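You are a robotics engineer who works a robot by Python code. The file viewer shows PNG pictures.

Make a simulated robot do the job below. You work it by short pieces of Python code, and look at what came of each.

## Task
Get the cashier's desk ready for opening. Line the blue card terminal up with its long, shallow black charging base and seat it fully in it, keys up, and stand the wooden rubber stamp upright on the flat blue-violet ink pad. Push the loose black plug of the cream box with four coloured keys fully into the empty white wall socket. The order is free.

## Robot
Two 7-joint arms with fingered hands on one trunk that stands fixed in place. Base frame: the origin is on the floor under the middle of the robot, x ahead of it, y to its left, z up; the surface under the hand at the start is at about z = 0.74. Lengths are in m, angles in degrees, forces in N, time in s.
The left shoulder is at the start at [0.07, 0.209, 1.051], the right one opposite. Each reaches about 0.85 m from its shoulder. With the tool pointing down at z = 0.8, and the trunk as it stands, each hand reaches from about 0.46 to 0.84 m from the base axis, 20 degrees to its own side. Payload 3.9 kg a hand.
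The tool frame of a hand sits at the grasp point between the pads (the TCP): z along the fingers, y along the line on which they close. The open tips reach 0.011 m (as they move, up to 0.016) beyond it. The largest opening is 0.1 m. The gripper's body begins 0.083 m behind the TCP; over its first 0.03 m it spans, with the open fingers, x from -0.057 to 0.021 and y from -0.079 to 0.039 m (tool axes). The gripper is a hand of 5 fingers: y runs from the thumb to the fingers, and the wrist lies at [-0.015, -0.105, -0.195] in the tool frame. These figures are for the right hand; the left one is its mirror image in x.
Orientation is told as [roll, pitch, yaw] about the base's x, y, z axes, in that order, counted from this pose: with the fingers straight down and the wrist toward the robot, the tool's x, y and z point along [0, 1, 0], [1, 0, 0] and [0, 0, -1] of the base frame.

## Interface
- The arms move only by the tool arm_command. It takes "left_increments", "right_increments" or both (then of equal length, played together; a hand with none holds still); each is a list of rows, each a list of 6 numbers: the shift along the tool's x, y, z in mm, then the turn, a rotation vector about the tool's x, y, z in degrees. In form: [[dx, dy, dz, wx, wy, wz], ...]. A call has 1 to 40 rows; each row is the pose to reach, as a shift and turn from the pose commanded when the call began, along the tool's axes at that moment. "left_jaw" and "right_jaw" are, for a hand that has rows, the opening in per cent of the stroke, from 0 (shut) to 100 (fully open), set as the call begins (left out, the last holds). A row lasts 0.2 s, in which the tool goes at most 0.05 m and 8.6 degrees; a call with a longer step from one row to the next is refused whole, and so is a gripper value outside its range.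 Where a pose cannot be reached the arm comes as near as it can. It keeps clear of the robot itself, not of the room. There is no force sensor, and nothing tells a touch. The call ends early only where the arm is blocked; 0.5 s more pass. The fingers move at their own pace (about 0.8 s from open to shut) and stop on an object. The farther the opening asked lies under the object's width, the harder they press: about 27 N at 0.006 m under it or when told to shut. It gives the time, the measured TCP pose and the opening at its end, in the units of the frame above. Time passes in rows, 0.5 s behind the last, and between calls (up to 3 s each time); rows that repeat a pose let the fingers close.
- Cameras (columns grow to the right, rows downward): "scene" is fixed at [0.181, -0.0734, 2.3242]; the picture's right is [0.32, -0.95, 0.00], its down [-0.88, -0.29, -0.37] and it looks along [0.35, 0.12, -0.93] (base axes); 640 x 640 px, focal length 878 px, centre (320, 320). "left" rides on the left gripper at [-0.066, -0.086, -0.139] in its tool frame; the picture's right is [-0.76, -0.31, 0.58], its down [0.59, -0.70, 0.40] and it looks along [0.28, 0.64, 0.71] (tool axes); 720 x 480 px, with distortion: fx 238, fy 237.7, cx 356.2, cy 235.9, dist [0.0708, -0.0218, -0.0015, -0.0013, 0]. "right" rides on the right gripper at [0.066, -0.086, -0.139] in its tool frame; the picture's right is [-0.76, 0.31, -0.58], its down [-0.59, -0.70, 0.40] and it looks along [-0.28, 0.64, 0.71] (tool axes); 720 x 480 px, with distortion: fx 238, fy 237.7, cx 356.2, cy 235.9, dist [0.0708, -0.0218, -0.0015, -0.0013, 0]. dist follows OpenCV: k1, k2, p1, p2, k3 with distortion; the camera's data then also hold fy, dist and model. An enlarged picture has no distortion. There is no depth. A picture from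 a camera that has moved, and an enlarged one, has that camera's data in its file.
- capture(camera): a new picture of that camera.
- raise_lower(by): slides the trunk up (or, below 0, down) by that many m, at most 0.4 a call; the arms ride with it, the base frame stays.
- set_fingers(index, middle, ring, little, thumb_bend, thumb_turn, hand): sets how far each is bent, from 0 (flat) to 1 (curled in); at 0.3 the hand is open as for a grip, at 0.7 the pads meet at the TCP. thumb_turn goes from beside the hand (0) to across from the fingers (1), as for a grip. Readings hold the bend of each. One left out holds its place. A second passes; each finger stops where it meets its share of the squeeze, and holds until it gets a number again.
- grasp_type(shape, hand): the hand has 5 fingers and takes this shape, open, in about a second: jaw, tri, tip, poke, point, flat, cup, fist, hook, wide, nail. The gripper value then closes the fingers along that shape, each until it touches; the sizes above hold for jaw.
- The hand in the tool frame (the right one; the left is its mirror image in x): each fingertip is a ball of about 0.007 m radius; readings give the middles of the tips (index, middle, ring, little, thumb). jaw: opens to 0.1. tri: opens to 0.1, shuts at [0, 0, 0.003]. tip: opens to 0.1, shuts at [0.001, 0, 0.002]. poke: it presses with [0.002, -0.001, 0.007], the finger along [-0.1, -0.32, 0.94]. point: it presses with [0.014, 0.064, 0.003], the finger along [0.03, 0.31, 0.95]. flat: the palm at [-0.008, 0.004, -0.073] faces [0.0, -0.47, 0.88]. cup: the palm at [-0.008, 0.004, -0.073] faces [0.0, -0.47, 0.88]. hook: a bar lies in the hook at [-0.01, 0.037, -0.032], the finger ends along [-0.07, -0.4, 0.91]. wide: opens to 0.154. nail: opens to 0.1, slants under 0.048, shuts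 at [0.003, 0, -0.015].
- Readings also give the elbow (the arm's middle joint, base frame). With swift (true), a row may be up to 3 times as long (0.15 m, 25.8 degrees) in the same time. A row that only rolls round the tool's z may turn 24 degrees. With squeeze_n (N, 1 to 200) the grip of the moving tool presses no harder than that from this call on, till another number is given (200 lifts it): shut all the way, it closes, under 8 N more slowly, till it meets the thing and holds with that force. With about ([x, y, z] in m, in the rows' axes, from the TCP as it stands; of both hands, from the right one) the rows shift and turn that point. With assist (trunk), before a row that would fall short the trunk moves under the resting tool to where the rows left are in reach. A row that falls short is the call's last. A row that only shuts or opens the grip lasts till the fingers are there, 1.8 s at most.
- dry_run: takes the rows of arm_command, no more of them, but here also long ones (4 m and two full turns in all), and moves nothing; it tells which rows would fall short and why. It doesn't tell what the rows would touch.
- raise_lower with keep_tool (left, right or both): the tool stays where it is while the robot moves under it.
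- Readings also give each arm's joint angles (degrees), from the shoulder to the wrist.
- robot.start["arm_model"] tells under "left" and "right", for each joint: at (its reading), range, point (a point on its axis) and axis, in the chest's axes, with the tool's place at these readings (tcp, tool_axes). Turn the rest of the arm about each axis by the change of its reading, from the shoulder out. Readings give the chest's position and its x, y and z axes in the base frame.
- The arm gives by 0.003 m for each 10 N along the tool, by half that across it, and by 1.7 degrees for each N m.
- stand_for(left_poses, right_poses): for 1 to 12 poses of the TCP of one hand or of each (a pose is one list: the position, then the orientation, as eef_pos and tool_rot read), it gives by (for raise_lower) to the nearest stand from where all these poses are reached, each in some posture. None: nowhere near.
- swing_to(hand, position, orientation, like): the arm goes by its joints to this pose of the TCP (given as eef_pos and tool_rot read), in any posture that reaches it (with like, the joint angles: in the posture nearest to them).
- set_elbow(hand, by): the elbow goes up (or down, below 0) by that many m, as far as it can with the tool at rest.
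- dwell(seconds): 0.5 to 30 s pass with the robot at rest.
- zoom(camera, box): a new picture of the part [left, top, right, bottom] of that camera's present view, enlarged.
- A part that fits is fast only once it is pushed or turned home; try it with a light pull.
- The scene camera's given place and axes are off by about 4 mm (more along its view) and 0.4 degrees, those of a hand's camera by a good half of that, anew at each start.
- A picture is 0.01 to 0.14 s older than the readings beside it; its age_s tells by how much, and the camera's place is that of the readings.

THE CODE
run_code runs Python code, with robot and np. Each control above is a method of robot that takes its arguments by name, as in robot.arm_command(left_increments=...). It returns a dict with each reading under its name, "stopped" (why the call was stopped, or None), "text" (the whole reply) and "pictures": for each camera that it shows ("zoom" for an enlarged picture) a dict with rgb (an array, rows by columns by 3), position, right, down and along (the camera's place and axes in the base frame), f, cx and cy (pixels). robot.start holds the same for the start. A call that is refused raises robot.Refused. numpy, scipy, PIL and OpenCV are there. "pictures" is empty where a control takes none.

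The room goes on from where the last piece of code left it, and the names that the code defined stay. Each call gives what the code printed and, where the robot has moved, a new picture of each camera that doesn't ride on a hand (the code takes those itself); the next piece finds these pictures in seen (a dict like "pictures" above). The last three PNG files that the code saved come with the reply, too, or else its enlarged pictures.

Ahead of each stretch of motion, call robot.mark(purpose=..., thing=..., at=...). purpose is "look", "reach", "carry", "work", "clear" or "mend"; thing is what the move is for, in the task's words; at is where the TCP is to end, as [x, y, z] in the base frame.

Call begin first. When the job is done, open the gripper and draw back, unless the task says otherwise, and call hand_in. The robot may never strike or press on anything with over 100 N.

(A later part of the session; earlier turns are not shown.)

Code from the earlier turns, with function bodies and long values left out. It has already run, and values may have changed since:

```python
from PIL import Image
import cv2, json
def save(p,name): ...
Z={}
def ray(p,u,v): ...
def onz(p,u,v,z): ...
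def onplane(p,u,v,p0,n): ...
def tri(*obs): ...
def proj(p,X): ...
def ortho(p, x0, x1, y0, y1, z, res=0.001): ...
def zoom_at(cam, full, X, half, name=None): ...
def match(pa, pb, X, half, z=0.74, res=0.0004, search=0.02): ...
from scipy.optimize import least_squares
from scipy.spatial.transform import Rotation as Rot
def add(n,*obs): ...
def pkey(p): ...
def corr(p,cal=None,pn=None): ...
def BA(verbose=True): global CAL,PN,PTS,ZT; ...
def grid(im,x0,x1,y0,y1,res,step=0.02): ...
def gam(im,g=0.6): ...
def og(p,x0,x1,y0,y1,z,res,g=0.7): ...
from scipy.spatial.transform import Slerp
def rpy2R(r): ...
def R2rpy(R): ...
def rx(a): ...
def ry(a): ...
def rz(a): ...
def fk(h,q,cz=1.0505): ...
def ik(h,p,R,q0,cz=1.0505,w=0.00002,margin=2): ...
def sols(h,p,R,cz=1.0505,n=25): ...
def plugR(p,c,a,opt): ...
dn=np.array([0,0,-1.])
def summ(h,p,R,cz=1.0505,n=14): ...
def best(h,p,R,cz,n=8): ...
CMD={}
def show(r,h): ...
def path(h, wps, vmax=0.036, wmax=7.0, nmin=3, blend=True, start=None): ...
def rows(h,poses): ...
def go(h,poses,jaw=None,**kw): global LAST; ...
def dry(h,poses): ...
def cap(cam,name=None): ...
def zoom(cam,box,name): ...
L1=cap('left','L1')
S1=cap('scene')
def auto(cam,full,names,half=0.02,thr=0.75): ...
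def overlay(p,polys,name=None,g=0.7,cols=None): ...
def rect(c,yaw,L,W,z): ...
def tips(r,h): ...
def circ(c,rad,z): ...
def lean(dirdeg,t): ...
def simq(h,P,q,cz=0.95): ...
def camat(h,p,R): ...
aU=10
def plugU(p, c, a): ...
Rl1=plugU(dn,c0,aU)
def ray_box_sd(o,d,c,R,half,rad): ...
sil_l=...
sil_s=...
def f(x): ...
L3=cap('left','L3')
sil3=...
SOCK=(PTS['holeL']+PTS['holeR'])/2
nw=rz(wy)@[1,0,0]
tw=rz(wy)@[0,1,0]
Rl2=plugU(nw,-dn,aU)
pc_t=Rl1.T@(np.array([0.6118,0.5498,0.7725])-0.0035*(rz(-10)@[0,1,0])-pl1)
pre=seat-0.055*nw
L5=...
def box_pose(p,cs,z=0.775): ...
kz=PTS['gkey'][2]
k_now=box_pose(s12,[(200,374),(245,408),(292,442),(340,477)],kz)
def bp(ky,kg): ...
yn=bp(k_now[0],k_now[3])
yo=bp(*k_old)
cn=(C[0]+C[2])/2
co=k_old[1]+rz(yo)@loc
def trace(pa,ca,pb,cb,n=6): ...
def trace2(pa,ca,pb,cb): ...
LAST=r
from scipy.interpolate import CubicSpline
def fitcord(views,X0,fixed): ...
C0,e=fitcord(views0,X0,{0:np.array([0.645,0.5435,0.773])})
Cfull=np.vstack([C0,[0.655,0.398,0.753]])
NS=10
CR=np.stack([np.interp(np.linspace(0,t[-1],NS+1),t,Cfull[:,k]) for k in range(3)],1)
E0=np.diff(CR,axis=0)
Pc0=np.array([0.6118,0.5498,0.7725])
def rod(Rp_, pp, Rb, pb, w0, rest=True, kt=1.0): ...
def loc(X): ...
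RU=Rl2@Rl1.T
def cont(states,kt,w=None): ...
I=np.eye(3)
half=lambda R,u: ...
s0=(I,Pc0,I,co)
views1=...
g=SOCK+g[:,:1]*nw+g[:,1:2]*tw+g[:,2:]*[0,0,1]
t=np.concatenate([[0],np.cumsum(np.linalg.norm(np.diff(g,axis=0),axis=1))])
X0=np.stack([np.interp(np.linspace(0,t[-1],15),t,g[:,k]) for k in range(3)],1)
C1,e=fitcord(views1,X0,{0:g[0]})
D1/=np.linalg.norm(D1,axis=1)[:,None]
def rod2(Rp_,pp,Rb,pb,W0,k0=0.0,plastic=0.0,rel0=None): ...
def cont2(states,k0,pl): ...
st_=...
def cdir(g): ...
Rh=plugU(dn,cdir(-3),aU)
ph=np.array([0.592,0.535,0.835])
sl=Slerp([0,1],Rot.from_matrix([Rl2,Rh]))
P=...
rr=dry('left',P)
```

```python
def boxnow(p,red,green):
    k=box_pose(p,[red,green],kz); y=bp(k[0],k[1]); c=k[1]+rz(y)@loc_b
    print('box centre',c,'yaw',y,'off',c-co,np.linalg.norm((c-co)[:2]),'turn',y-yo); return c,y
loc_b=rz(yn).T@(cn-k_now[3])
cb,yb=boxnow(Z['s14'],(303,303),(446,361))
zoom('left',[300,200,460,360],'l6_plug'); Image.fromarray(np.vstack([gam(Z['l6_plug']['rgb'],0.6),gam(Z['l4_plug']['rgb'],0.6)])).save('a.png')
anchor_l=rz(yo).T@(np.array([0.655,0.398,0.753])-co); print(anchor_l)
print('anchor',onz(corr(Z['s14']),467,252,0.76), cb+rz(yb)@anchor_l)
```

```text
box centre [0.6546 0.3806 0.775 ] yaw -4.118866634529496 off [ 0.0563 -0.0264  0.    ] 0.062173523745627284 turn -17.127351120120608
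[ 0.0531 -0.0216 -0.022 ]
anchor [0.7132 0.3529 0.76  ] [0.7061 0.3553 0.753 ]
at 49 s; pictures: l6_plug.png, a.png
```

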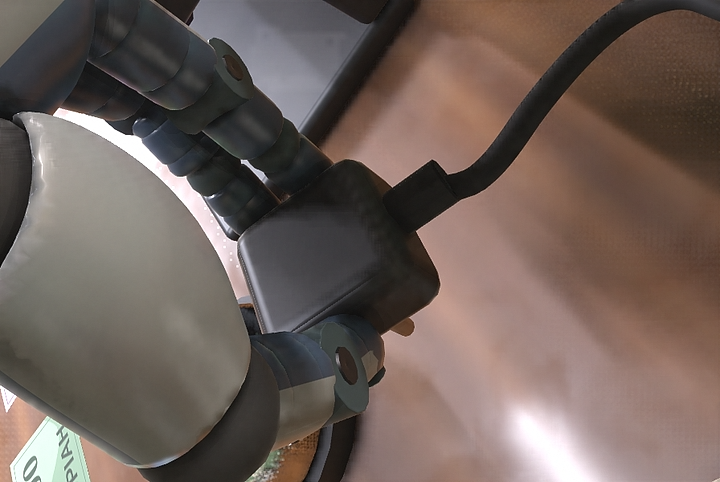

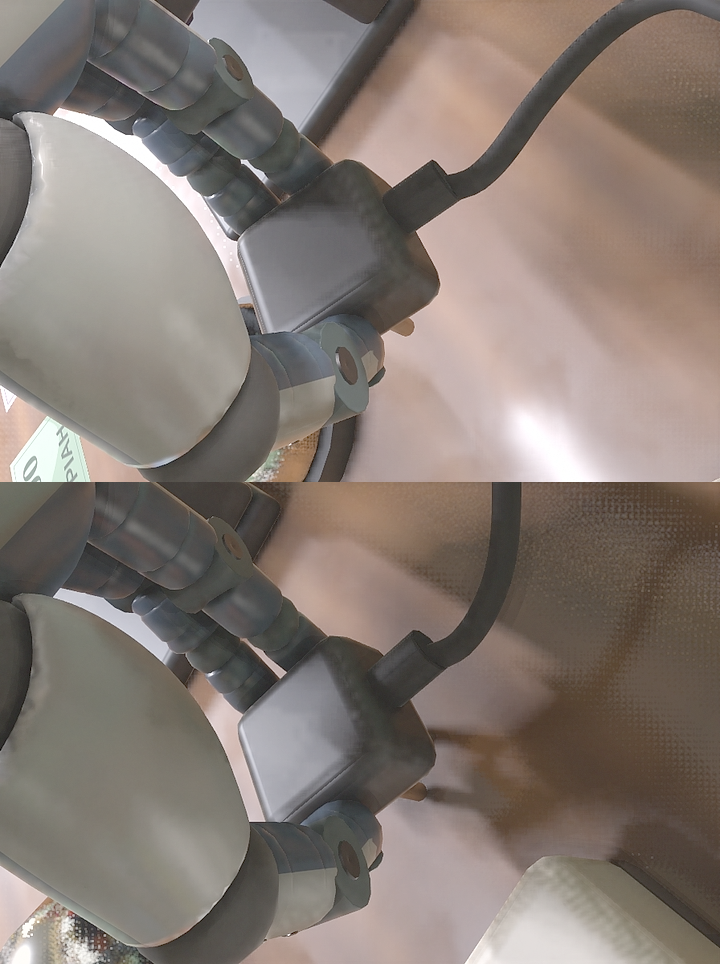

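```python
q=np.array(LAST['right_joint angles']); print(q)
for a in(30,40,45,50):
  for b in(0,8):
    out=[]
    for c,y in((cb,yb),(co,yo)):
        p=c+rz(y)@[0,-0.058,0]; p[2]=0.764
        R=rpy2R([0,-b,y])@ry(a)
        qq,e,r_=ik('right',p,R,q,0.95,w=0.00002); out.append((qq.round(0),round(e,1)))
    print(a,b,R[:,2].round(2),out)
ql=np.array(LAST['left_joint angles'])
for c,y in((cb,yb),(co,yo)):
    p=c+rz(y)@[0,0.0,0]; p[2]=0.764
    print(ik('left',p,rpy2R([0,0,y]),ql,0.95))
```

```text
[ 136.4   41.3   49.8   95.8   78.5   35.9 -157.1]
30 0 [-0.11  0.49 -0.87] [(array([  86.,  -21.,   90.,   38.,   43.,   54., -108.]), np.float64(16.7)), (array([  86.,  -21.,   90.,   39.,   58.,   47., -127.]), np.float64(15.0))]
30 8 [ 0.    0.51 -0.86] [(array([  84.,  -21.,   90.,   41.,   30.,   53., -102.]), np.float64(10.8)), (array([  84.,  -21.,   90.,   41.,   48.,   44., -120.]), np.float64(5.8))]
40 0 [-0.14  0.63 -0.77] [(array([  84.,  -21.,   89.,   36.,   47.,   45., -103.]), np.float64(3.5)), (array([  84.,  -21.,   90.,   36.,   70.,   39., -129.]), np.float64(5.0))]
40 8 [-0.04  0.65 -0.76] [(array([ 92., -21.,  71.,  41.,  49.,  37., -83.]), np.float64(0.0)), (array([  94.,  -21.,   66.,   42.,   82.,   23., -110.]), np.float64(0.0))]
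45 0 [-0.16  0.69 -0.71] [(array([ 93., -21.,  68.,  38.,  69.,  32., -90.]), np.float64(0.0)), (array([  84.,  -21.,   87.,   34.,   80.,   34., -131.]), np.float64(0.6))]
45 8 [-0.06  0.71 -0.7 ] [(array([ 91., -18.,  70.,  45.,  43.,  33., -73.]), np.float64(0.0)), (array([  93.,  -19.,   66.,   43.,   84.,   17., -107.]), np.float64(0.0))]
50 0 [-0.17  0.75 -0.64] [(array([ 92., -18.,  68.,  42.,  63.,  27., -78.]), np.float64(0.0)), (array([  88.,  -20.,   74.,   36.,  103.,   24., -132.]), np.float64(0.0))]
50 8 [-0.09  0.77 -0.64] [(array([ 85., -15.,  79.,  48.,  31.,  32., -70.]), np.float64(0.0)), (array([  90.,  -17.,   68.,   44.,   86.,   12., -108.]), np.float64(0.0))]
(array([ 130.9544,   55.6537,   32.3632,   84.1717,   89.8588,   40.3699, -170.    ]), np.float64(4.711180999291555), np.float64(3.4778168340159468))
(array([ 126.0267,   73.2225,   48.9985,   96.188 ,   58.9989,   61.6748, -155.514 ]), np.float64(0.004432890455120178), np.float64(0.0031874231894753417))
at 49 s; pictures: none, as the robot has not moved
```

```python
print('bell top',tri((corr(L3),243,379),(corr(Z['l_a']),516,323)))
Rd=plugU(dn,cdir(12),5); pd=np.array([0.492,0.525,0.862])
sl=Slerp([0,1],Rot.from_matrix([Rh,Rd]))
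P=path('left',[(np.array([0.555,0.525,0.858]),sl(0.4).as_matrix()),(pd,Rd)],vmax=0.014,wmax=3); print(len(P))
rr=dry('left',P)
if 'every row is in reach' in rr['text']:
    robot.mark(purpose='mend',thing='cream box with four coloured keys',at=list(map(float,pd)))
    r=go('left',P)
    L7=cap('left','L7'); zoom('scene',[30,220,260,450],'s15')
```

```text
bell top (array([0.4879, 0.5593, 0.8054]), [1.2, 1.2])
10
every row is in reach
left fingertips at the last pose, as now bent (base frame): [[0.496, 0.545, 0.857], [0.479, 0.542, 0.859], [0.478, 0.503, 0.919], [0.47, 0.503, 0.927], [0.498, 0.501, 0.859]]
t 51.8 stopped None left [0.4909 0.5256 0.8611] [5.3, -0.1, 101.8] open 0.0236 | cmd [0.492 0.525 0.862] [  5.   0. 102.]
   q [147.3, 58.7, 28.2, 83.8, 37.8, 127.8, -119.0] elbow [0.1764, 0.4483, 1.0732] chest [-0.0002, -0.0001, 0.951]
   bend [0.6, 0.6, 1.0, 1.0, 0.55, 1.0] tips [[-0.0074, 0.0191, 0.0049], [0.0095, 0.0184, 0.003], [0.0232, -0.0193, -0.0542], [0.0321, -0.017, -0.0616], [-0.0003, -0.0245, 0.0033]]
at 52 s; pictures: scene, L7.png, s15.png
```

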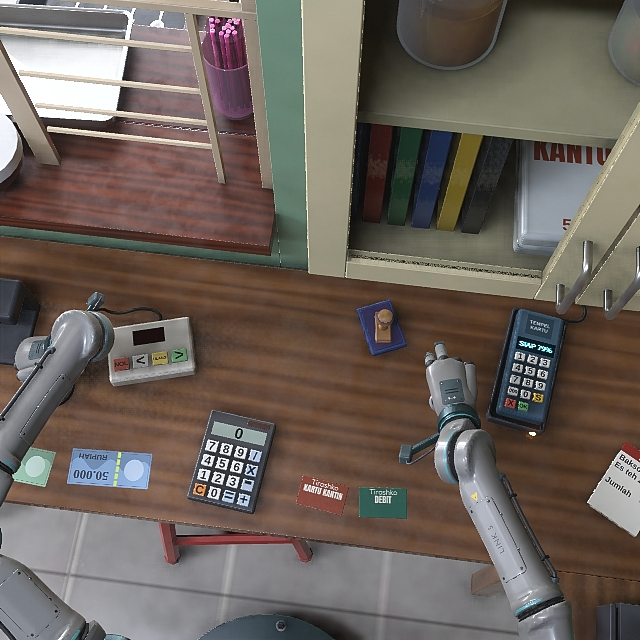

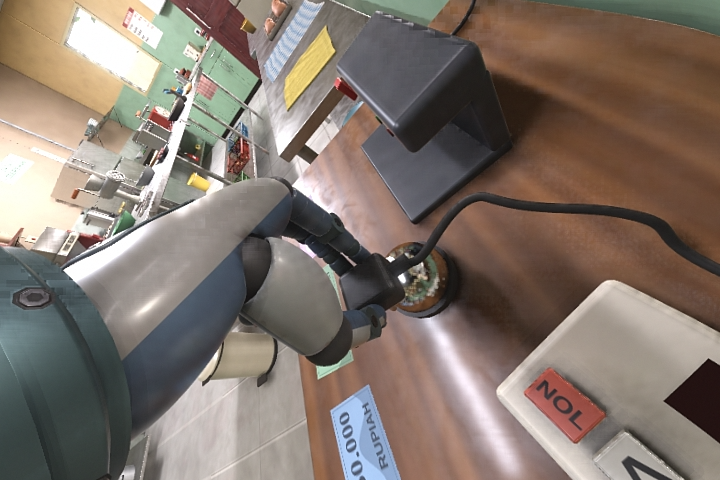

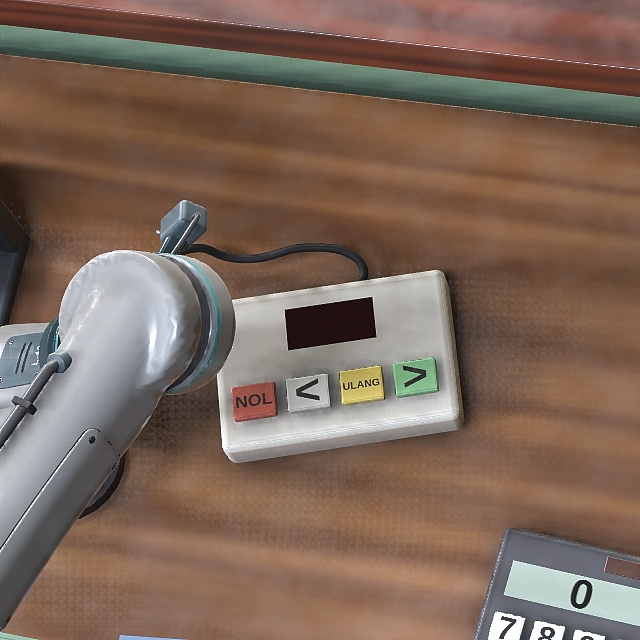

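```python
cb,yb=boxnow(Z['s15'],(254,401),(416,376))
prel=cb+rz(yb-yo)@(Pc0-co); print('relaxed plug',prel,-10.3+yb-yo)
zoom('left',[330,230,430,340],'l7_plug'); Image.fromarray(gam(Z['l7_plug']['rgb'],0.55)).save('a.png')
```

```text
box centre [0.6074 0.4027 0.775 ] yaw 28.08373614776734 off [ 0.009  -0.0044  0.    ] 0.010038674270783332 turn 15.075251662176228
relaxed plug [0.5832 0.544  0.7725] 4.7752516621762275
at 52 s; pictures: l7_plug.png, a.png
```

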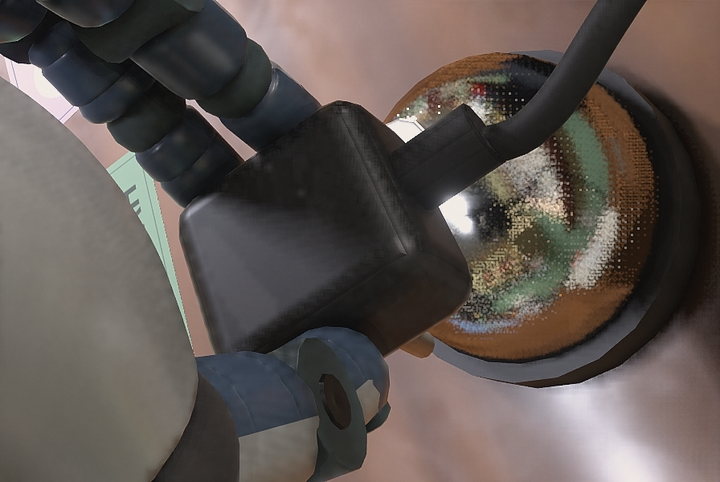

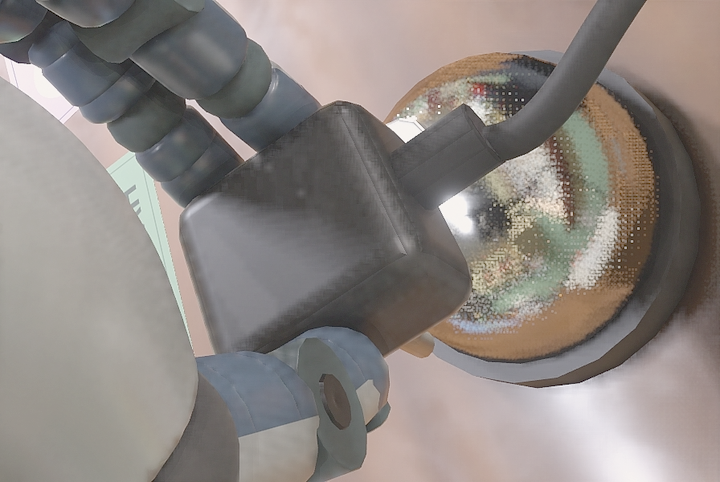

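```python
# plug frame: x = cord, y = left when pins point down, z = away from pins
def sd_part(P,part,M):
    if part=='b':
        q=np.abs(P)-(M['h']-M['r']); return np.linalg.norm(np.maximum(q,0),axis=-1)+np.minimum(q.max(-1),0)-M['r']
    if part=='s':
        a=np.hypot(P[...,1],P[...,2]-M['sz'])-M['sr']; b=np.maximum(P[...,0]-M['sl'],-P[...,0])
        return np.minimum(np.maximum(a,b),0)+np.hypot(np.maximum(a,0),np.maximum(b,0))
    y=0.0095*(1 if part=='L' else -1)
    z=np.clip(P[...,2],-M['pl']+M['pr'],0); return np.sqrt(P[...,0]**2+(P[...,1]-y)**2+(P[...,2]-z)**2)-M['pr']
def silres(obs,c,R,M):
    out=[]
    for p,part,pts,w in obs:
        od=[ray(p,u,v) for u,v in pts]; ol=(np.array([a for a,b in od])-c)@R; dl=np.array([b for a,b in od])@R
        t=-(ol*dl).sum(1)[:,None]+np.linspace(-0.04,0.04,801)
        out.append(w*sd_part(ol[:,None]+t[...,None]*dl[:,None],part,M).min(1)/0.0003)
    return np.concatenate(out)
lp=corr(Z['l2_plug']); sp=corr(Z['s_plug2']); l3=corr(Z['l3_plug'])
obs0=[(lp,'b',sil_l,1),(sp,'b',sil_s,0.4),(l3,'b',sil3,1),
 (lp,'s',[(392,174),(425,149),(458,124),(500,180),(465,203),(432,224)],1),(l3,'s',[(367,171),(388,154),(408,138),(436,179),(415,196),(394,211)],1),
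 (sp,'s',[(345,200),(388,137),(443,172),(402,230)],0.4),(l3,'R',[(400,303),(412,305),(419,297),(413,288)],1),(lp,'R',[(437,347),(445,343)],1)]
def mk(x): return dict(h=x[0:3],r=x[3],sz=x[4],sr=x[5],sl=x[6],pl=x[7],pr=0.002)
def f(x):
    R=Rot.from_euler('xyz',x[3:6],degrees=True).as_matrix(); M=mk(x[6:14]); off=x[14:].reshape(3,3)
    r_=[]
    for o in obs0:
        k=[id(lp),id(sp),id(l3)].index(id(o[0])); r_.append(silres([o],x[:3]+off[k],R,M))
    return np.concatenate(r_+[off.ravel()/0.0007,[x[3]/1,x[4]/3,(x[9]-0.005)/0.001,x[10]/0.002,(x[2]-x[13]-ZT)/0.0005]])
s=least_squares(f,[0.612,0.5495,0.7725,0,0,-10,0.02,0.0177,0.012,0.005,0,0.005,0.033,0.03]+[0]*9,x_scale=[.001]*3+[1]*3+[.001]*17,diff_step=None); print(s.x,np.abs(s.fun).max(),np.sqrt(np.mean(s.fun**2)))
PM=mk(s.x[6:14]); print(PM)
def fitplug(obs,c0_,R0__,sp_=0.004,sr_=15):
    def f(x):
        return np.concatenate([silres(obs,c0_+x[:3],R0__@Rot.from_rotvec(np.radians(x[3:])).as_matrix(),PM),x[:3]/sp_,x[3:]/sr_])
    s=least_squares(f,np.zeros(6)+1e-5,x_scale=[.001]*3+[1]*3)
    cov=np.linalg.inv(s.jac.T@s.jac); print('rms',np.sqrt(np.mean(s.fun[:-6]**2)).round(2),'dx',s.x,'sd',np.sqrt(np.diag(cov)))
    return c0_+s.x[:3],R0__@Rot.from_rotvec(np.radians(s.x[3:])).as_matrix()
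l7=corr(Z['l7_plug'])
obs=[(l7,'b',[(182,212),(215,186),(260,153),(300,123),(330,102),(360,106),(385,124),(445,218),(470,272),(464,303),(430,328),(395,350),(212,342),(198,295),(182,240)],1),
 (l7,'s',[(392,152),(430,127),(466,103),(503,162),(470,185),(440,205)],1),(l7,'R',[(403,348),(420,357),(433,351),(430,336)],1)]
pt_,Rt_=CMD['left']
Rpl=Rt_@Rl1.T@rz(-10); cpl=pt_+Rt_@pc_t
cpl,Rpl=fitplug(obs,cpl,Rpl)
print(cpl,Rot.from_matrix(Rpl).as_euler('xyz',degrees=True)); GR=Rt_.T@Rpl; Gc=Rt_.T@(cpl-pt_); print(Gc)
```

```text
[  0.6127   0.5498   0.7739  -0.3362   0.4019 -10.5431   0.0198   0.0176   0.0118   0.0057   0.0023   0.0052   0.034    0.0308  -0.0007  -0.0002   0.0003
   0.0002   0.0005   0.0002   0.0005  -0.0003  -0.0002] 1.2419451049413763 0.529923610378275
{'h': array([0.0198, 0.0176, 0.0118]), 'r': np.float64(0.005689394857022862), 'sz': np.float64(0.0022931386401204607), 'sr': np.float64(0.005209239319158439), 'sl': np.float64(0.03404439034160865), 'pl': np.float64(0.03082920390933407), 'pr': 0.002}
rms 0.44 dx [ 0.001   0.0009 -0.0013 -2.4903 11.722   0.1405] sd [0.0003 0.0003 0.0005 0.648  0.6685 0.5396]
[0.4935 0.523  0.8552] [-2.5008  6.7213 11.8848]
[-0.0016 -0.0023  0.0066]
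at 52 s; pictures: none, as the robot has not moved
```

```python
def cdist(X,C):
    Cd=CubicSpline(np.arange(len(C)),C)(np.linspace(0,len(C)-1,200)); return np.linalg.norm(X[:,None]-Cd[None],axis=2).min(1)[1:-1].mean()
Rnow=Rpl@rz(10.3); Bn=rz(yb-yo)
for kt in(0.3,0.45,0.6):
    print('kt',kt)
    X,w=cont([s0,(half(RU,.35),np.array([0.655,0.50,0.87]),I,co),(half(RU,.85),np.array([0.73,0.37,0.875]),rz((yn-yo)*.4),co+(cn-co)*.4),(RU,SOCK-0.066*nw,rz(yn-yo),cn)],kt)
    print(' fit to U shape',cdist(X,C1)); print(loc(X)[1:7])
    print(' now'); X,w=cont([s0,(Rnow,cpl,Bn,cb)],kt)
```

```text
kt 0.3
   F [2.9 2.  6.1] |Fxy| 3.5 E 0.33
   F [ 5.4  3.6 11.1] |Fxy| 6.4 E 1.04
   F [4.  3.3 8. ] |Fxy| 5.2 E 0.86
 fit to U shape 0.032115680932507336
[[-0.061  0.018  0.054]
 [-0.061  0.045  0.068]
 [-0.039  0.053  0.053]
 [-0.026  0.052  0.025]
 [-0.028  0.053 -0.003]
 [-0.042  0.049 -0.028]]
 now
   F [-5.6  3.4  3.7] |Fxy| 6.5 E 0.27
kt 0.45
   F [2.9 1.8 6.4] |Fxy| 3.4 E 0.36
   F [ 7.5  2.2 12.4] |Fxy| 7.8 E 1.18
   F [ 6.7  2.2 10.2] |Fxy| 7.1 E 1.01
 fit to U shape 0.02123546822017146
[[-0.056  0.016  0.055]
 [-0.046  0.039  0.071]
 [-0.023  0.036  0.054]
 [-0.016  0.03   0.025]
 [-0.02   0.031 -0.003]
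 [-0.036  0.032 -0.027]]
 now
   F [-5.7  3.4  3.9] |Fxy| 6.6 E 0.28
kt 0.6
   F [2.9 1.7 6.6] |Fxy| 3.3 E 0.38
   F [ 0.2 -5.9 13.9] |Fxy| 5.9 E 1.21
   F [-0.8 -4.6  7.6] |Fxy| 4.7 E 0.79
 fit to U shape 0.04655285540299639
[[-0.075 -0.003  0.061]
 [-0.096 -0.007  0.083]
 [-0.105 -0.029  0.068]
 [-0.104 -0.043  0.042]
 [-0.092 -0.049  0.016]
 [-0.081 -0.038 -0.008]]
 now
   F [-5.7  3.4  4.1] |Fxy| 6.6 E 0.29
at 52 s; pictures: none, as the robot has not moved
```

```python
kt=0.5
Rst=rz(yb-yo); sB=(Rst,prel,Bn,cb)
RBf=Rot.from_rotvec(nw*np.pi).as_matrix()@RU
rv=Rot.from_matrix(RBf@Rst.T).as_rotvec(); ang=np.linalg.norm(rv); ax=rv/ang
if ax[0]<0: ax=-ax; ang=2*np.pi-ang
print('axis',ax,np.degrees(ang))
ROT=lambda a: Rot.from_rotvec(ax*a).as_matrix()@Rst
for sg,tot in((1,ang),(-1,ang-2*np.pi)):
    print('route',sg)
    X,w=cont([s0,sB,(Rst,prel+[0,0,0.06],Bn,cb),(ROT(tot*.3),np.array([0.63,0.50,0.865]),Bn,cb),(ROT(tot*.6),np.array([0.69,0.43,0.87]),Bn,cb),(ROT(tot*.85),np.array([0.74,0.36,0.86]),Bn,cb),(RBf,SOCK-0.06*nw,Bn,cb),(RBf,SOCK-0.0115*nw,Bn,cb)],kt)
    print(loc(X))
print('U'); X,w=cont([s0,(half(RU,.35),np.array([0.655,0.50,0.87]),I,co),(half(RU,.85),np.array([0.73,0.37,0.875]),I,co),(RU,SOCK-0.066*nw,I,co),(RU,SOCK-0.0115*nw,I,co)],kt); print(loc(X))
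```

```text
axis [ 0.7003  0.102  -0.7066] 175.45820759226393
route 1
   F [ 0.  0. -0.] |Fxy| 0.0 E 0.0
   F [-0.3  1.5  1.7] |Fxy| 1.5 E 0.04
   F [-0.2 -2.2 -1.4] |Fxy| 2.2 E 0.14
   F [-1.5 -1.5 -3.3] |Fxy| 2.2 E 0.44
   F [-1.8 -1.1  0.9] |Fxy| 2.1 E 0.6
   F [ 0.1 -1.4 -1. ] |Fxy| 1.4 E 0.75
   F [-0.9 -1.1 -0. ] |Fxy| 1.4 E 0.69
[[-0.012  0.001 -0.033]
 [-0.016 -0.001 -0.062]
 [-0.029 -0.006 -0.089]
 [-0.038  0.02  -0.096]
 [-0.041  0.05  -0.096]
 [-0.038  0.078 -0.093]
 [-0.047  0.103 -0.082]
 [-0.073  0.117 -0.078]
 [-0.102  0.114 -0.088]
 [-0.13   0.115 -0.095]
 [-0.159  0.116 -0.089]]
route -1
   F [ 0.  0. -0.] |Fxy| 0.0 E 0.0
   F [-0.3  1.5  1.7] |Fxy| 1.5 E 0.04
   F [1.2 2.9 2.4] |Fxy| 3.1 E 0.19
   F [ 2.6 -1.4 -0. ] |Fxy| 3.0 E 0.31
   F [ 3.1 -3.6 -5.1] |Fxy| 4.8 E 0.95
   F [ 0.7 -2.2 -4.9] |Fxy| 2.3 E 1.42
   F [ 1.1 -2.2 -4.2] |Fxy| 2.4 E 1.44
[[-0.012  0.001 -0.033]
 [-0.031  0.    -0.055]
 [-0.061 -0.006 -0.056]
 [-0.072  0.014 -0.039]
 [-0.075  0.039 -0.023]
 [-0.08   0.066 -0.015]
 [-0.088  0.093 -0.022]
 [-0.098  0.111 -0.043]
 [-0.107  0.115 -0.071]
 [-0.13   0.118 -0.09 ]
 [-0.159  0.116 -0.089]]
U
   F [2.9 1.8 6.5] |Fxy| 3.4 E 0.36
   F [ 7.   1.1 11.3] |Fxy| 7.1 E 1.34
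   F [ 6.3 -2.4  8.1] |Fxy| 6.7 E 1.35
   F [ 9.9 -2.3  9.6] |Fxy| 10.2 E 1.75
[[-0.012 -0.001  0.033]
 [-0.025  0.021  0.047]
 [-0.051  0.036  0.049]
 [-0.053  0.064  0.044]
 [-0.058  0.087  0.027]
 [-0.071  0.104  0.007]
 [-0.089  0.111 -0.014]
 [-0.106  0.11  -0.038]
 [-0.12   0.103 -0.064]
 [-0.141  0.103 -0.084]
 [-0.17   0.107 -0.089]]
at 52 s; pictures: none, as the robot has not moved
```

```python
def simq2(h,P,q,cz=0.95,every=2,w=0.0001):
    worst=0
    for i,(p,R) in enumerate(P):
        q0=q; q,e,r_=ik(h,p,R,q,cz,w=w); worst=max(worst,e)
        if i%every==0 or i==len(P)-1 or e>1: print(' ',i,p.round(3),q.round(0),round(e,1),round(r_,1),'step',np.abs(q-q0).max().round(0),'elbow',fk(h,q,cz)[2][3].round(2))
    return q
gS=6.0; PS=np.array([0.581,0.543,ZT+0.0308])
Rset=rz(gS)@GR.T; pset=PS-Rset@Gc; print('set',pset,R2rpy(Rset))
P1=path('left',[(pset+[-0.02,0,0.065],Rset),(pset+[0,0,0.03],Rset),(pset,Rset)],vmax=0.025)
q=simq2('left',P1,np.array(LAST['left_joint angles']))
aB=28
RB1=plugR(dn,cdir(gS),aB,'B'); pB1=PS+[0,0,0.001]-0.0035*RB1[:,2]; RB2=plugR(nw,dn,aB,'B')
def orient(yaw,t,d=25): return lean(d,t)@rpy2R([0,0,yaw])
y0=R2rpy(Rset)[2]
W=[(pset+[0,0,0.06],Rset),(np.array([0.585,0.52,0.875]),orient(y0+45,25)),(np.array([0.59,0.51,0.885]),orient(y0+90,38)),(np.array([0.585,0.52,0.875]),orient(y0+135,36,15)),(pB1+[0,0,0.06],RB1)]
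P2=path('left',W,start=(pset,Rset),vmax=0.035,wmax=7.5); print(len(P2)); q=simq2('left',P2,q)
q=simq2('left',[(pB1,RB1)],q)
rv=Rot.from_matrix(RB2@RB1.T).as_rotvec(); ang=np.linalg.norm(rv); ax=rv/ang
if ax[0]<0: ax=-ax; ang=2*np.pi-ang
RT_=lambda u: Rot.from_rotvec(ax*ang*u).as_matrix()@RB1
seatB=SOCK-0.0128*nw-0.0035*RB2[:,2]
W=[(pB1+[0,0,0.06],RB1),(np.array([0.63,0.50,0.87]),RT_(.3)),(np.array([0.69,0.43,0.875]),RT_(.6)),(np.array([0.74,0.36,0.865]),RT_(.85)),(seatB-0.05*nw,RB2),(seatB,RB2)]
P3=path('left',W,start=(pB1,RB1),vmax=0.03,wmax=7); print(len(P3)); q=simq2('left',P3,q)
```

```text
set [0.579  0.5448 0.7804] [-1.7263 -2.4873 96.1145]
  0 [0.498 0.527 0.861] [ 146.   59.   29.   83.   38.  127. -118.] 0.0 0.0 step 1.0 elbow [0.18 0.45 1.07]
  2 [0.536 0.538 0.851] [ 138.   57.   35.   78.   39.  118. -115.] 0.0 0.0 step 5.0 elbow [0.2  0.44 1.06]
  4 [0.57  0.545 0.825] [ 129.   55.   40.   71.   42.  109. -110.] 0.0 0.0 step 5.0 elbow [0.22 0.43 1.05]
  6 [0.579 0.545 0.786] [ 123.   54.   42.   70.   43.  105. -106.] 0.0 0.0 step 2.0 elbow [0.24 0.43 1.03]
  7 [0.579 0.545 0.78 ] [ 122.   54.   42.   70.   43.  104. -105.] 0.0 0.0 step 1.0 elbow [0.24 0.43 1.03]
29
  0 [0.579 0.545 0.789] [ 123.   54.   41.   70.   43.  105. -106.] 0.0 0.0 step 1.0 elbow [0.24 0.43 1.03]
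  2 [0.579 0.543 0.839] [ 129.   52.   40.   68.   43.  110. -111.] 0.0 0.0 step 3.0 elbow [0.23 0.43 1.05]
  4 [0.581 0.536 0.852] [129.  51.  42.  67.  42. 115. -99.] 0.0 0.0 step 6.0 elbow [0.24 0.42 1.06]
  6 [0.583 0.529 0.863] [129.  50.  43.  66.  42. 120. -87.] 0.0 0.0 step 6.0 elbow [0.24 0.42 1.06]
  8 [0.585 0.522 0.873] [128.  50.  46.  65.  42. 124. -74.] 0.0 0.0 step 6.0 elbow [0.24 0.42 1.06]
  10 [0.586 0.517 0.878] [127.  50.  50.  62.  44. 127. -64.] 0.0 0.0 step 5.0 elbow [0.24 0.42 1.05]
  12 [0.588 0.514 0.881] [125.  51.  54.  60.  47. 127. -52.] 0.0 0.0 step 6.0 elbow [0.24 0.42 1.05]
  14 [0.59  0.511 0.884] [123.  54.  60.  59.  50. 127. -39.] 0.0 0.0 step 7.0 elbow [0.24 0.43 1.04]
  16 [0.589 0.512 0.883] [120.  55.  65.  55.  55. 127. -30.] 0.0 0.0 step 3.0 elbow [0.24 0.43 1.03]
  18 [0.587 0.516 0.879] [117.  56.  71.  49.  61. 126. -23.] 0.0 0.0 step 4.0 elbow [0.24 0.43 1.02]
  20 [0.586 0.519 0.876] [114.  59.  76.  47.  68. 123. -13.] 0.0 0.0 step 5.0 elbow [0.23 0.44 1.01]
  22 [0.584 0.524 0.868] [110.  61.  81.  44.  75. 120.  -2.] 0.0 0.0 step 5.0 elbow [0.23 0.45 1.  ]
  24 [0.582 0.532 0.856] [105.  63.  85.  41.  82. 117.   9.] 0.0 0.0 step 6.0 elbow [0.22 0.45 0.99]
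  26 [0.58  0.539 0.844] [101.  66.  90.  41.  91. 111.  22.] 0.1 0.0 step 7.0 elbow [0.21 0.46 0.98]
  28 [0.579 0.543 0.838] [ 98.  68.  92.  42.  95. 107.  29.] 0.0 0.0 step 2.0 elbow [0.21 0.46 0.97]
  0 [0.579 0.543 0.778] [ 90.  69.  93.  44. 103.  99.  28.] 0.1 0.0 step 9.0 elbow [0.2  0.47 0.95]
31
  0 [0.579 0.543 0.785] [ 91.  69.  92.  44. 102. 100.  28.] 0.0 0.0 step 1.0 elbow [0.2  0.47 0.95]
  2 [0.581 0.542 0.832] [ 97.  68.  92.  42.  96. 105.  29.] 0.0 0.0 step 3.0 elbow [0.2  0.46 0.97]
  4 [0.593 0.532 0.846] [103.  61.  86.  37.  86. 113.  17.] 0.1 0.0 step 6.0 elbow [0.23 0.45 0.99]
  6 [0.606 0.52  0.855] [107.  54.  80.  33.  79. 118.   7.] 0.1 0.0 step 5.0 elbow [0.26 0.42 1.  ]
  8 [0.619 0.509 0.863] [109.  48.  75.  31.  74. 120.  -3.] 0.1 0.0 step 4.0 elbow [0.27 0.4  1.01]
  10 [0.633 0.496 0.87 ] [111.  44.  71.  32.  69. 120.  -9.] 0.0 0.0 step 3.0 elbow [0.29 0.39 1.02]
  12 [0.649 0.478 0.872] [112.  41.  68.  37.  65. 118. -13.] 0.0 0.0 step 3.0 elbow [0.29 0.38 1.03]
  14 [0.665 0.459 0.873] [113.  39.  65.  42.  60. 115. -15.] 0.0 0.0 step 3.0 elbow [0.3  0.37 1.03]
  16 [0.681 0.441 0.874] [114.  36.  62.  48.  56. 112. -18.] 0.0 0.0 step 3.0 elbow [0.3  0.36 1.04]
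  18 [0.696 0.421 0.874] [115.  34.  59.  53.  51. 109. -20.] 0.0 0.0 step 3.0 elbow [0.31 0.35 1.04]
  20 [0.712 0.399 0.871] [115.  32.  56.  58.  46. 105. -21.] 0.0 0.0 step 2.0 elbow [0.31 0.34 1.04]
  22 [0.728 0.377 0.867] [115.  30.  53.  62.  41. 101. -23.] 0.0 0.0 step 3.0 elbow [0.31 0.33 1.04]
  24 [0.745 0.354 0.862] [115.  28.  50.  65.  36.  97. -24.] 0.0 0.0 step 3.0 elbow [0.32 0.32 1.04]
  26 [0.765 0.33  0.851] [113.  25.  47.  66.  30.  91. -25.] 0.0 0.0 step 3.0 elbow [0.33 0.31 1.04]
  28 [0.799 0.318 0.843] [108.  21.  47.  58.  28.  84. -28.] 0.1 0.0 step 8.0 elbow [0.34 0.29 1.02]
  30 [0.828 0.324 0.843] [102.  16.  50.  43.  32.  78. -33.] 0.0 0.0 step 5.0 elbow [0.35 0.26 0.99]
at 52 s; pictures: none, as the robot has not moved
```

```python
rr=dry('left',P1+P2)
robot.mark(purpose='mend',thing='loose black plug',at=list(map(float,pset)))
r=go('left',P1)
L8=cap('left','L8'); zoom('left',[300,200,460,360],'l8_plug')
r=go('left',[(pset,Rset)],jaw=54)
L9=cap('left','L9'); zoom('left',[300,200,460,360],'l9_plug')
Image.fromarray(np.vstack([gam(Z['l8_plug']['rgb'],0.6),gam(Z['l9_plug']['rgb'],0.6)])).save('a.png')
```

```text
every row is in reach
left fingertips at the last pose, as now bent (base frame): [[0.576, 0.523, 0.831], [0.591, 0.525, 0.839], [0.572, 0.561, 0.897], [0.577, 0.56, 0.908], [0.578, 0.568, 0.835]]
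t 53.8 stopped None left [0.5779 0.5457 0.7807] [-1.9, -2.4, 96.2] open 0.0236 | cmd [0.579  0.5448 0.7804] [-1.7 -2.5 96.1]
   q [122.6, 54.4, 41.1, 70.0, 43.7, 103.4, -104.7] elbow [0.2371, 0.4334, 1.0317] chest [-0.0005, -0.0002, 0.9511]
   bend [0.6, 0.61, 1.0, 1.0, 0.55, 1.0] tips [[-0.0074, 0.0191, 0.0049], [0.0095, 0.0184, 0.003], [0.0232, -0.0193, -0.0542], [0.0321, -0.017, -0.0616], [-0.0003, -0.0245, 0.0033]]
t 55.1 stopped None left [0.5778 0.5458 0.7805] [-1.9, -2.4, 96.1] open 0.0561 | cmd [0.579  0.5448 0.7804] [-1.7 -2.5 96.1]
   q [122.6, 54.4, 41.1, 70.0, 43.8, 103.4, -104.9] elbow [0.2371, 0.4334, 1.0317] chest [-0.0004, -0.0002, 0.951]
   bend [0.48, 0.48, 0.95, 0.97, 0.48, 1.0] tips [[-0.0095, 0.0339, 0.0041], [0.0071, 0.0338, 0.0041], [0.024, -0.0167, -0.0425], [0.0327, -0.0164, -0.0521], [-0.0008, -0.0344, 0.0025]]
at 55 s; pictures: scene, L9.png, l9_plug.png, a.png
```

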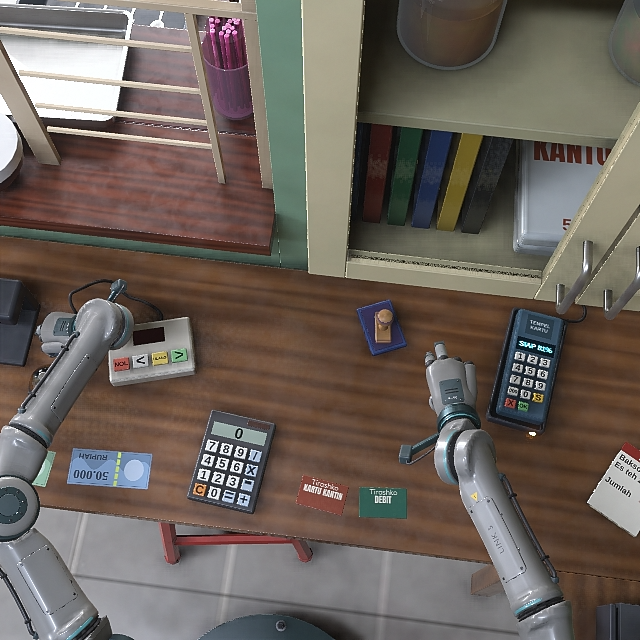

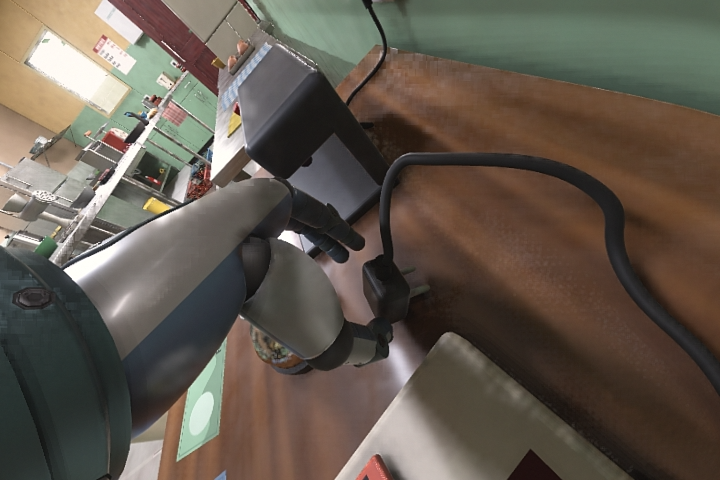

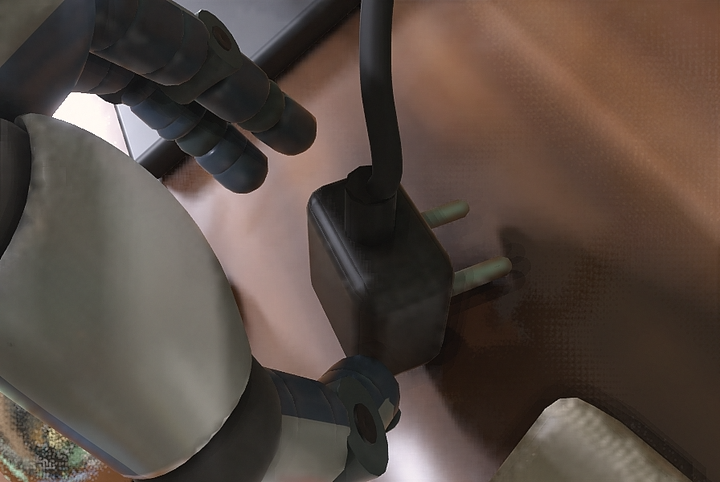

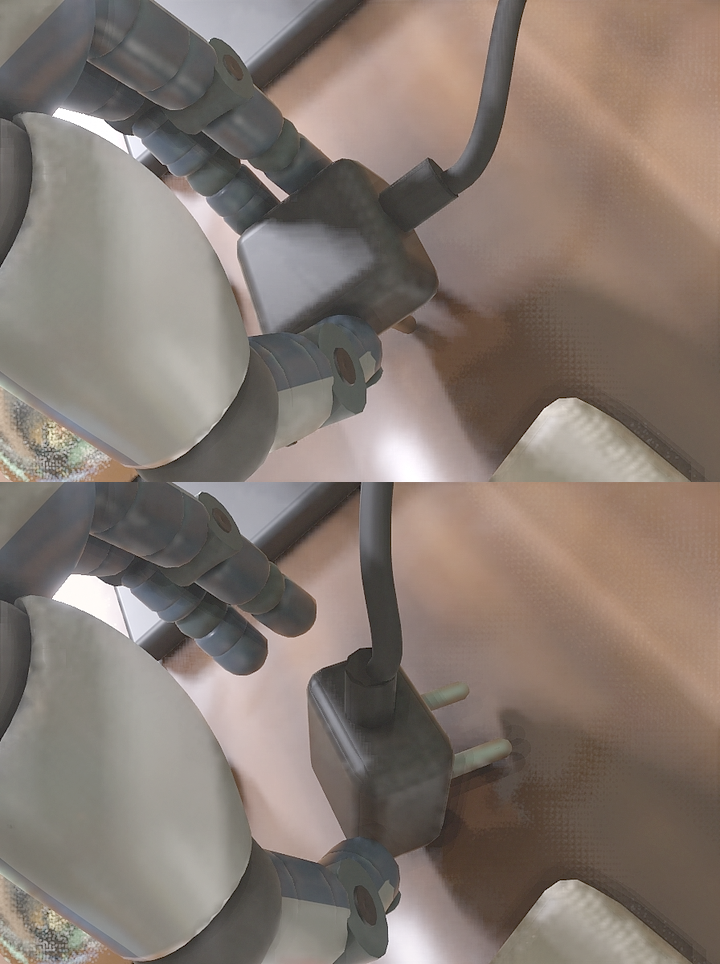

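```python
zoom('left',[345,235,445,335],'l9b'); Image.fromarray(gam(Z['l9b']['rgb'],0.5)).save('a.png')
l9=corr(Z['l9_plug'])
obs=[(l9,'b',[(308,203),(320,188),(345,179),(405,190),(430,228),(453,265),(448,310),(440,352),(415,367),(335,335),(311,280),(309,240)],1),
 (l9,'s',[(346,180),(345,210),(396,200),(396,225)],0.5),(l9,'R',[(460,270),(500,258),(512,265),(500,276),(460,292)],1),(l9,'L',[(428,212),(460,201),(469,208),(460,218),(436,226)],1)]
cp9,Rp9=fitplug(obs,np.array([0.565,0.54,0.765]),rz(6)@ry(-50),sp_=0.01,sr_=30)
print(cp9,Rot.from_matrix(Rp9).as_euler('xyz',degrees=True))
def plugpolys(c,R):
    h=PM['h']; L=[]
    for sx in(-1,1): L.append([c+R@[sx*h[0]*a,h[1]*b,sx*0+h[2]*sx] for a,b in[(1,1),(1,-1),(-1,-1),(-1,1)]])
    for sy in(-1,1): L.append([c+R@[0,sy*0.0095,-h[2]],c+R@[0,sy*0.0095,-PM['pl']]])
    L.append([c+R@[h[0],0,PM['sz']],c+R@[PM['sl'],0,PM['sz']]]); return L
overlay(Z['l9b'],plugpolys(cp9,Rp9),'b.png',g=0.5)
print([np.array(l)[:,2].min() for l in plugpolys(cp9,Rp9)])
```

```text
rms 0.49 dx [ 0.0206 -0.0002  0.0007  4.5224 -5.5758  4.0133] sd [0.0002 0.0003 0.0006 0.4016 0.4315 0.777 ]
[0.5856 0.5398 0.7657] [ -0.8141 -55.554   12.6979]
[np.float64(0.7425768686084694), np.float64(0.7559386915373278), np.float64(0.7483444725441283), np.float64(0.7481917829927996), np.float64(0.7833064454380493)]
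at 55 s; pictures: l9b.png, a.png, b.png
```

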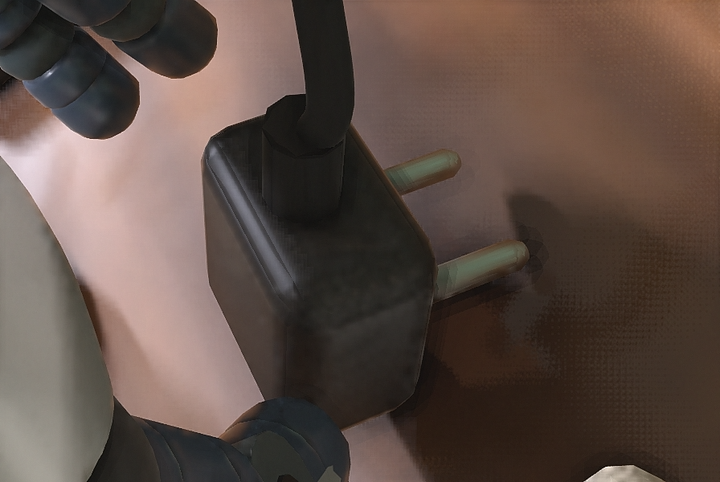

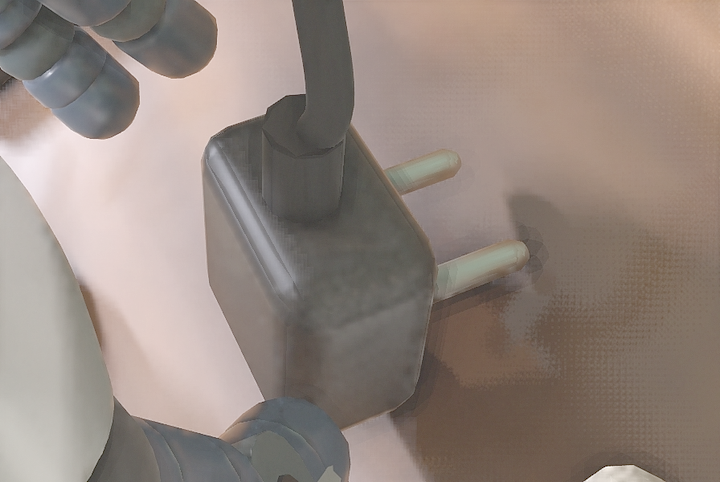

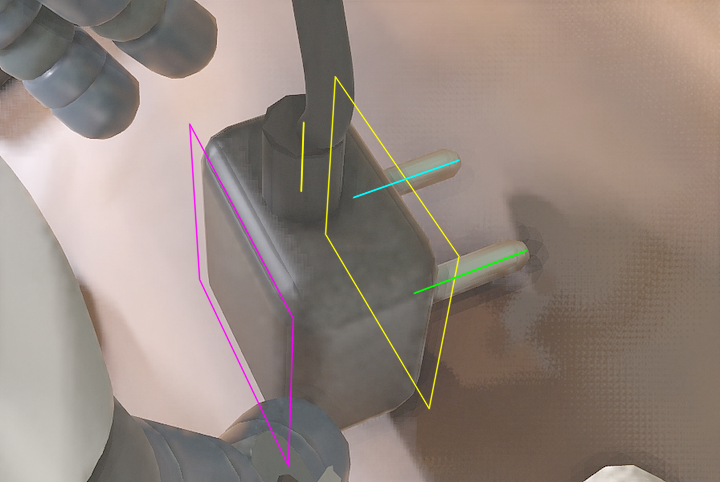

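```python
zoom('scene',[20,255,180,415],'s16')
def crop(p,box,k=4):
    l,t,r_,b=box; im=cv2.resize(gam(p['rgb'][t:b,l:r_],0.6),None,fx=k,fy=k,interpolation=cv2.INTER_CUBIC); return im
a=np.hstack([crop(L3,(230,325,350,445)),crop(L5,(0,0,120,120))]); b=np.hstack([crop(L1,(280,335,400,455)),crop(S1,(0,325,120,445))])
Image.fromarray(np.vstack([a,b])).save('a.png')
Image.fromarray(gam(Z['s16']['rgb'],0.7)).save('b.png')
```

```text
at 55 s; pictures: s16.png, a.png, b.png
```

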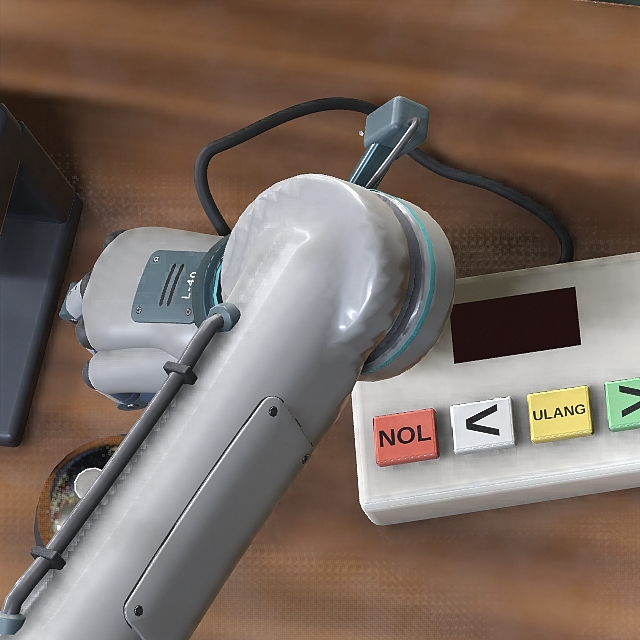

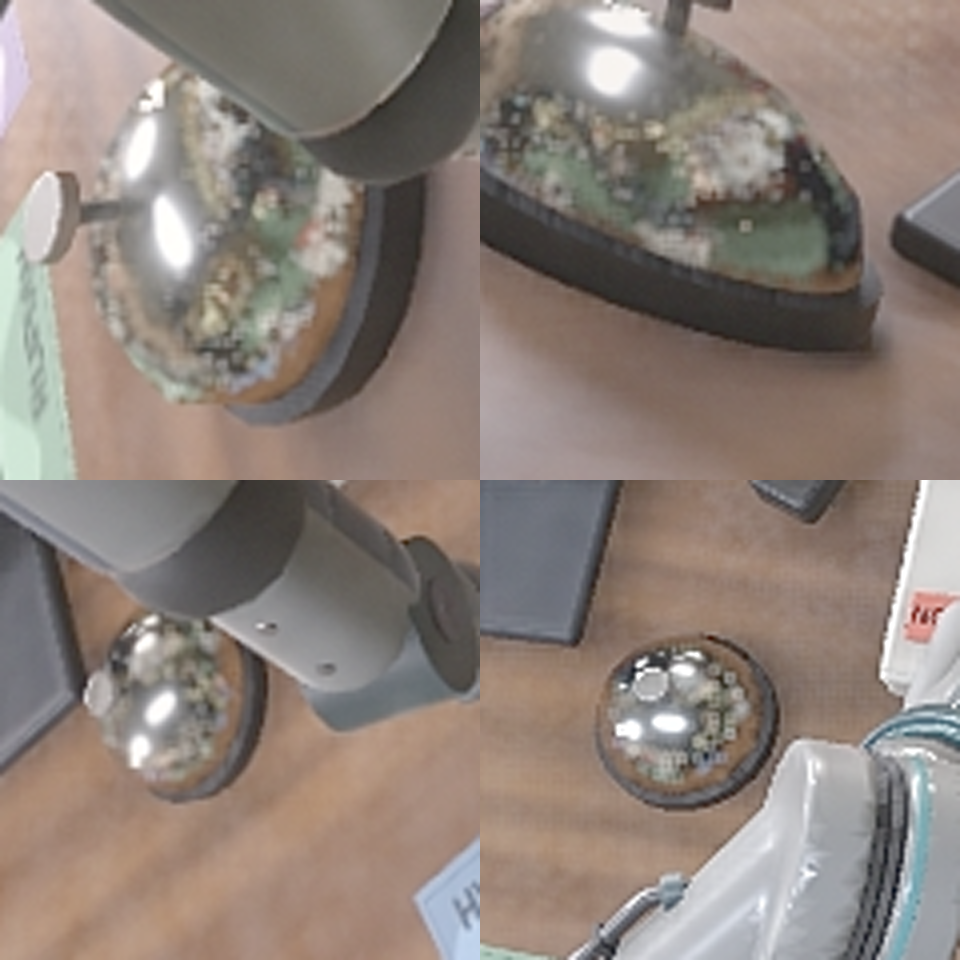

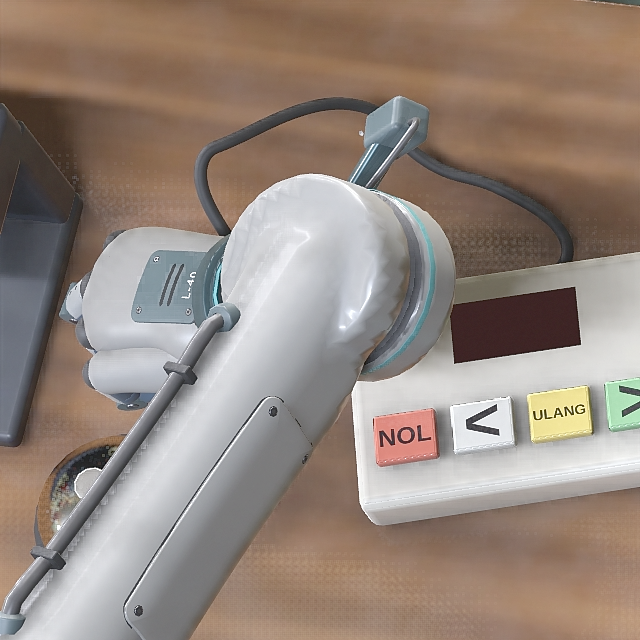

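```python
BT,e=tri((corr(L3),230+44/4,325+217/4),(corr(L1),280+97/4,335+(693-480)/4),(corr(S1),(650-480)/4,325+(684-480)/4),(corr(Z['s16']),90,482)); print('button top',BT,e)
print('dome top',tri((corr(L3),230+125/4,325+208/4),(corr(L5),(675-480)/4,38/4)))
print('base',onz(corr(S1),(687-480)/4,325+(720-480)/4,0.751), np.linalg.norm(onz(corr(S1),(594-480)/4,325+(722-480)/4,0.751)-onz(corr(S1),(779-480)/4,325+(722-480)/4,0.751))/2)
trace2(Z['s16'],[(224,230),(203,190),(203,160),(230,140),(280,117),(330,103),(370,108)],L9,[(386,256),(388,240),(385,205),(390,175),(405,159),(450,159),(500,160),(550,166),(590,185),(612,210),(616,245),(635,290),(680,335),(715,370)])
t_=np.linspace(0,np.pi/2,15); ph_=np.linspace(0,2*np.pi,37)
dome=np.array([[BT[0]+0.038*np.cos(a)*np.cos(b),BT[1]+0.038*np.cos(a)*np.sin(b),0.753+0.035*np.sin(a)] for a in t_ for b in ph_])
btn=np.array([[BT[0]+0.007*np.cos(b),BT[1]+0.007*np.sin(b),BT[2]] for b in ph_])
pd_,cd_=-Rp9[:,2],Rp9[:,0]
for a in(-15,-10,-7,-4,0):
    R=plugR(pd_,cd_,a,'B'); p=cp9+0.003*cd_-0.0045*R[:,2]
    d=(dome-p)@R; b=(btn-p)@R; cam=p+R@[-0.066,-0.086,-0.139]
    print(a,'lean',np.degrees(np.arccos(-R[2,2])).round(1),'dome',d[d[:,0].argmax()],'btn',b[b[:,0].argmax()],'cam',cam,np.linalg.norm(dome-cam,axis=1).min().round(3),np.linalg.norm(btn-cam,axis=1).min().round(3),'index tip z',(p+R@[-0.0085,0.03,0.004])[2].round(4))
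```

```text
button top [0.4873 0.5599 0.8069] [1.6, 1.1, 0.4, 0.6]
dome top (array([0.4871, 0.5588, 0.7882]), [1.0, 1.0])
base [0.4877 0.5592 0.751 ] 0.043381905966563654
(224, 230) [array([0.618, 0.552, 0.814])]
(203, 190) [array([0.63 , 0.564, 0.825])]
(203, 160) [array([0.643, 0.569, 0.83 ])]
(230, 140) [array([0.659, 0.565, 0.821])]
(280, 117) [array([0.681, 0.552, 0.81 ])]
(330, 103) [array([0.702, 0.541, 0.789])]
(370, 108) [array([0.718, 0.535, 0.754])]
-15 lean 40.6 dome [-0.0441 -0.0391 -0.0424] btn [-0.0405 -0.0396 -0.0815] cam [0.429  0.5949 0.8336] 0.069 0.067 index tip z 0.7633
-10 lean 45.6 dome [-0.0397 -0.0391 -0.0501] btn [-0.0328 -0.0396 -0.0847] cam [0.4239 0.5937 0.8208] 0.062 0.066 index tip z 0.7627
-7 lean 48.6 dome [-0.0368 -0.0391 -0.0521] btn [-0.0281 -0.0396 -0.0863] cam [0.4214 0.5931 0.813 ] 0.058 0.067 index tip z 0.7624
-4 lean 51.6 dome [-0.0337 -0.0392 -0.0581] btn [-0.0233 -0.0396 -0.0876] cam [0.4193 0.5926 0.805 ] 0.055 0.069 index tip z 0.7621
0 lean 55.6 dome [-0.0293 -0.0392 -0.0603] btn [-0.0168 -0.0396 -0.089 ] cam [0.4171 0.592  0.7942] 0.05 0.071 index tip z 0.7617
at 55 s; pictures: none, as the robot has not moved
```

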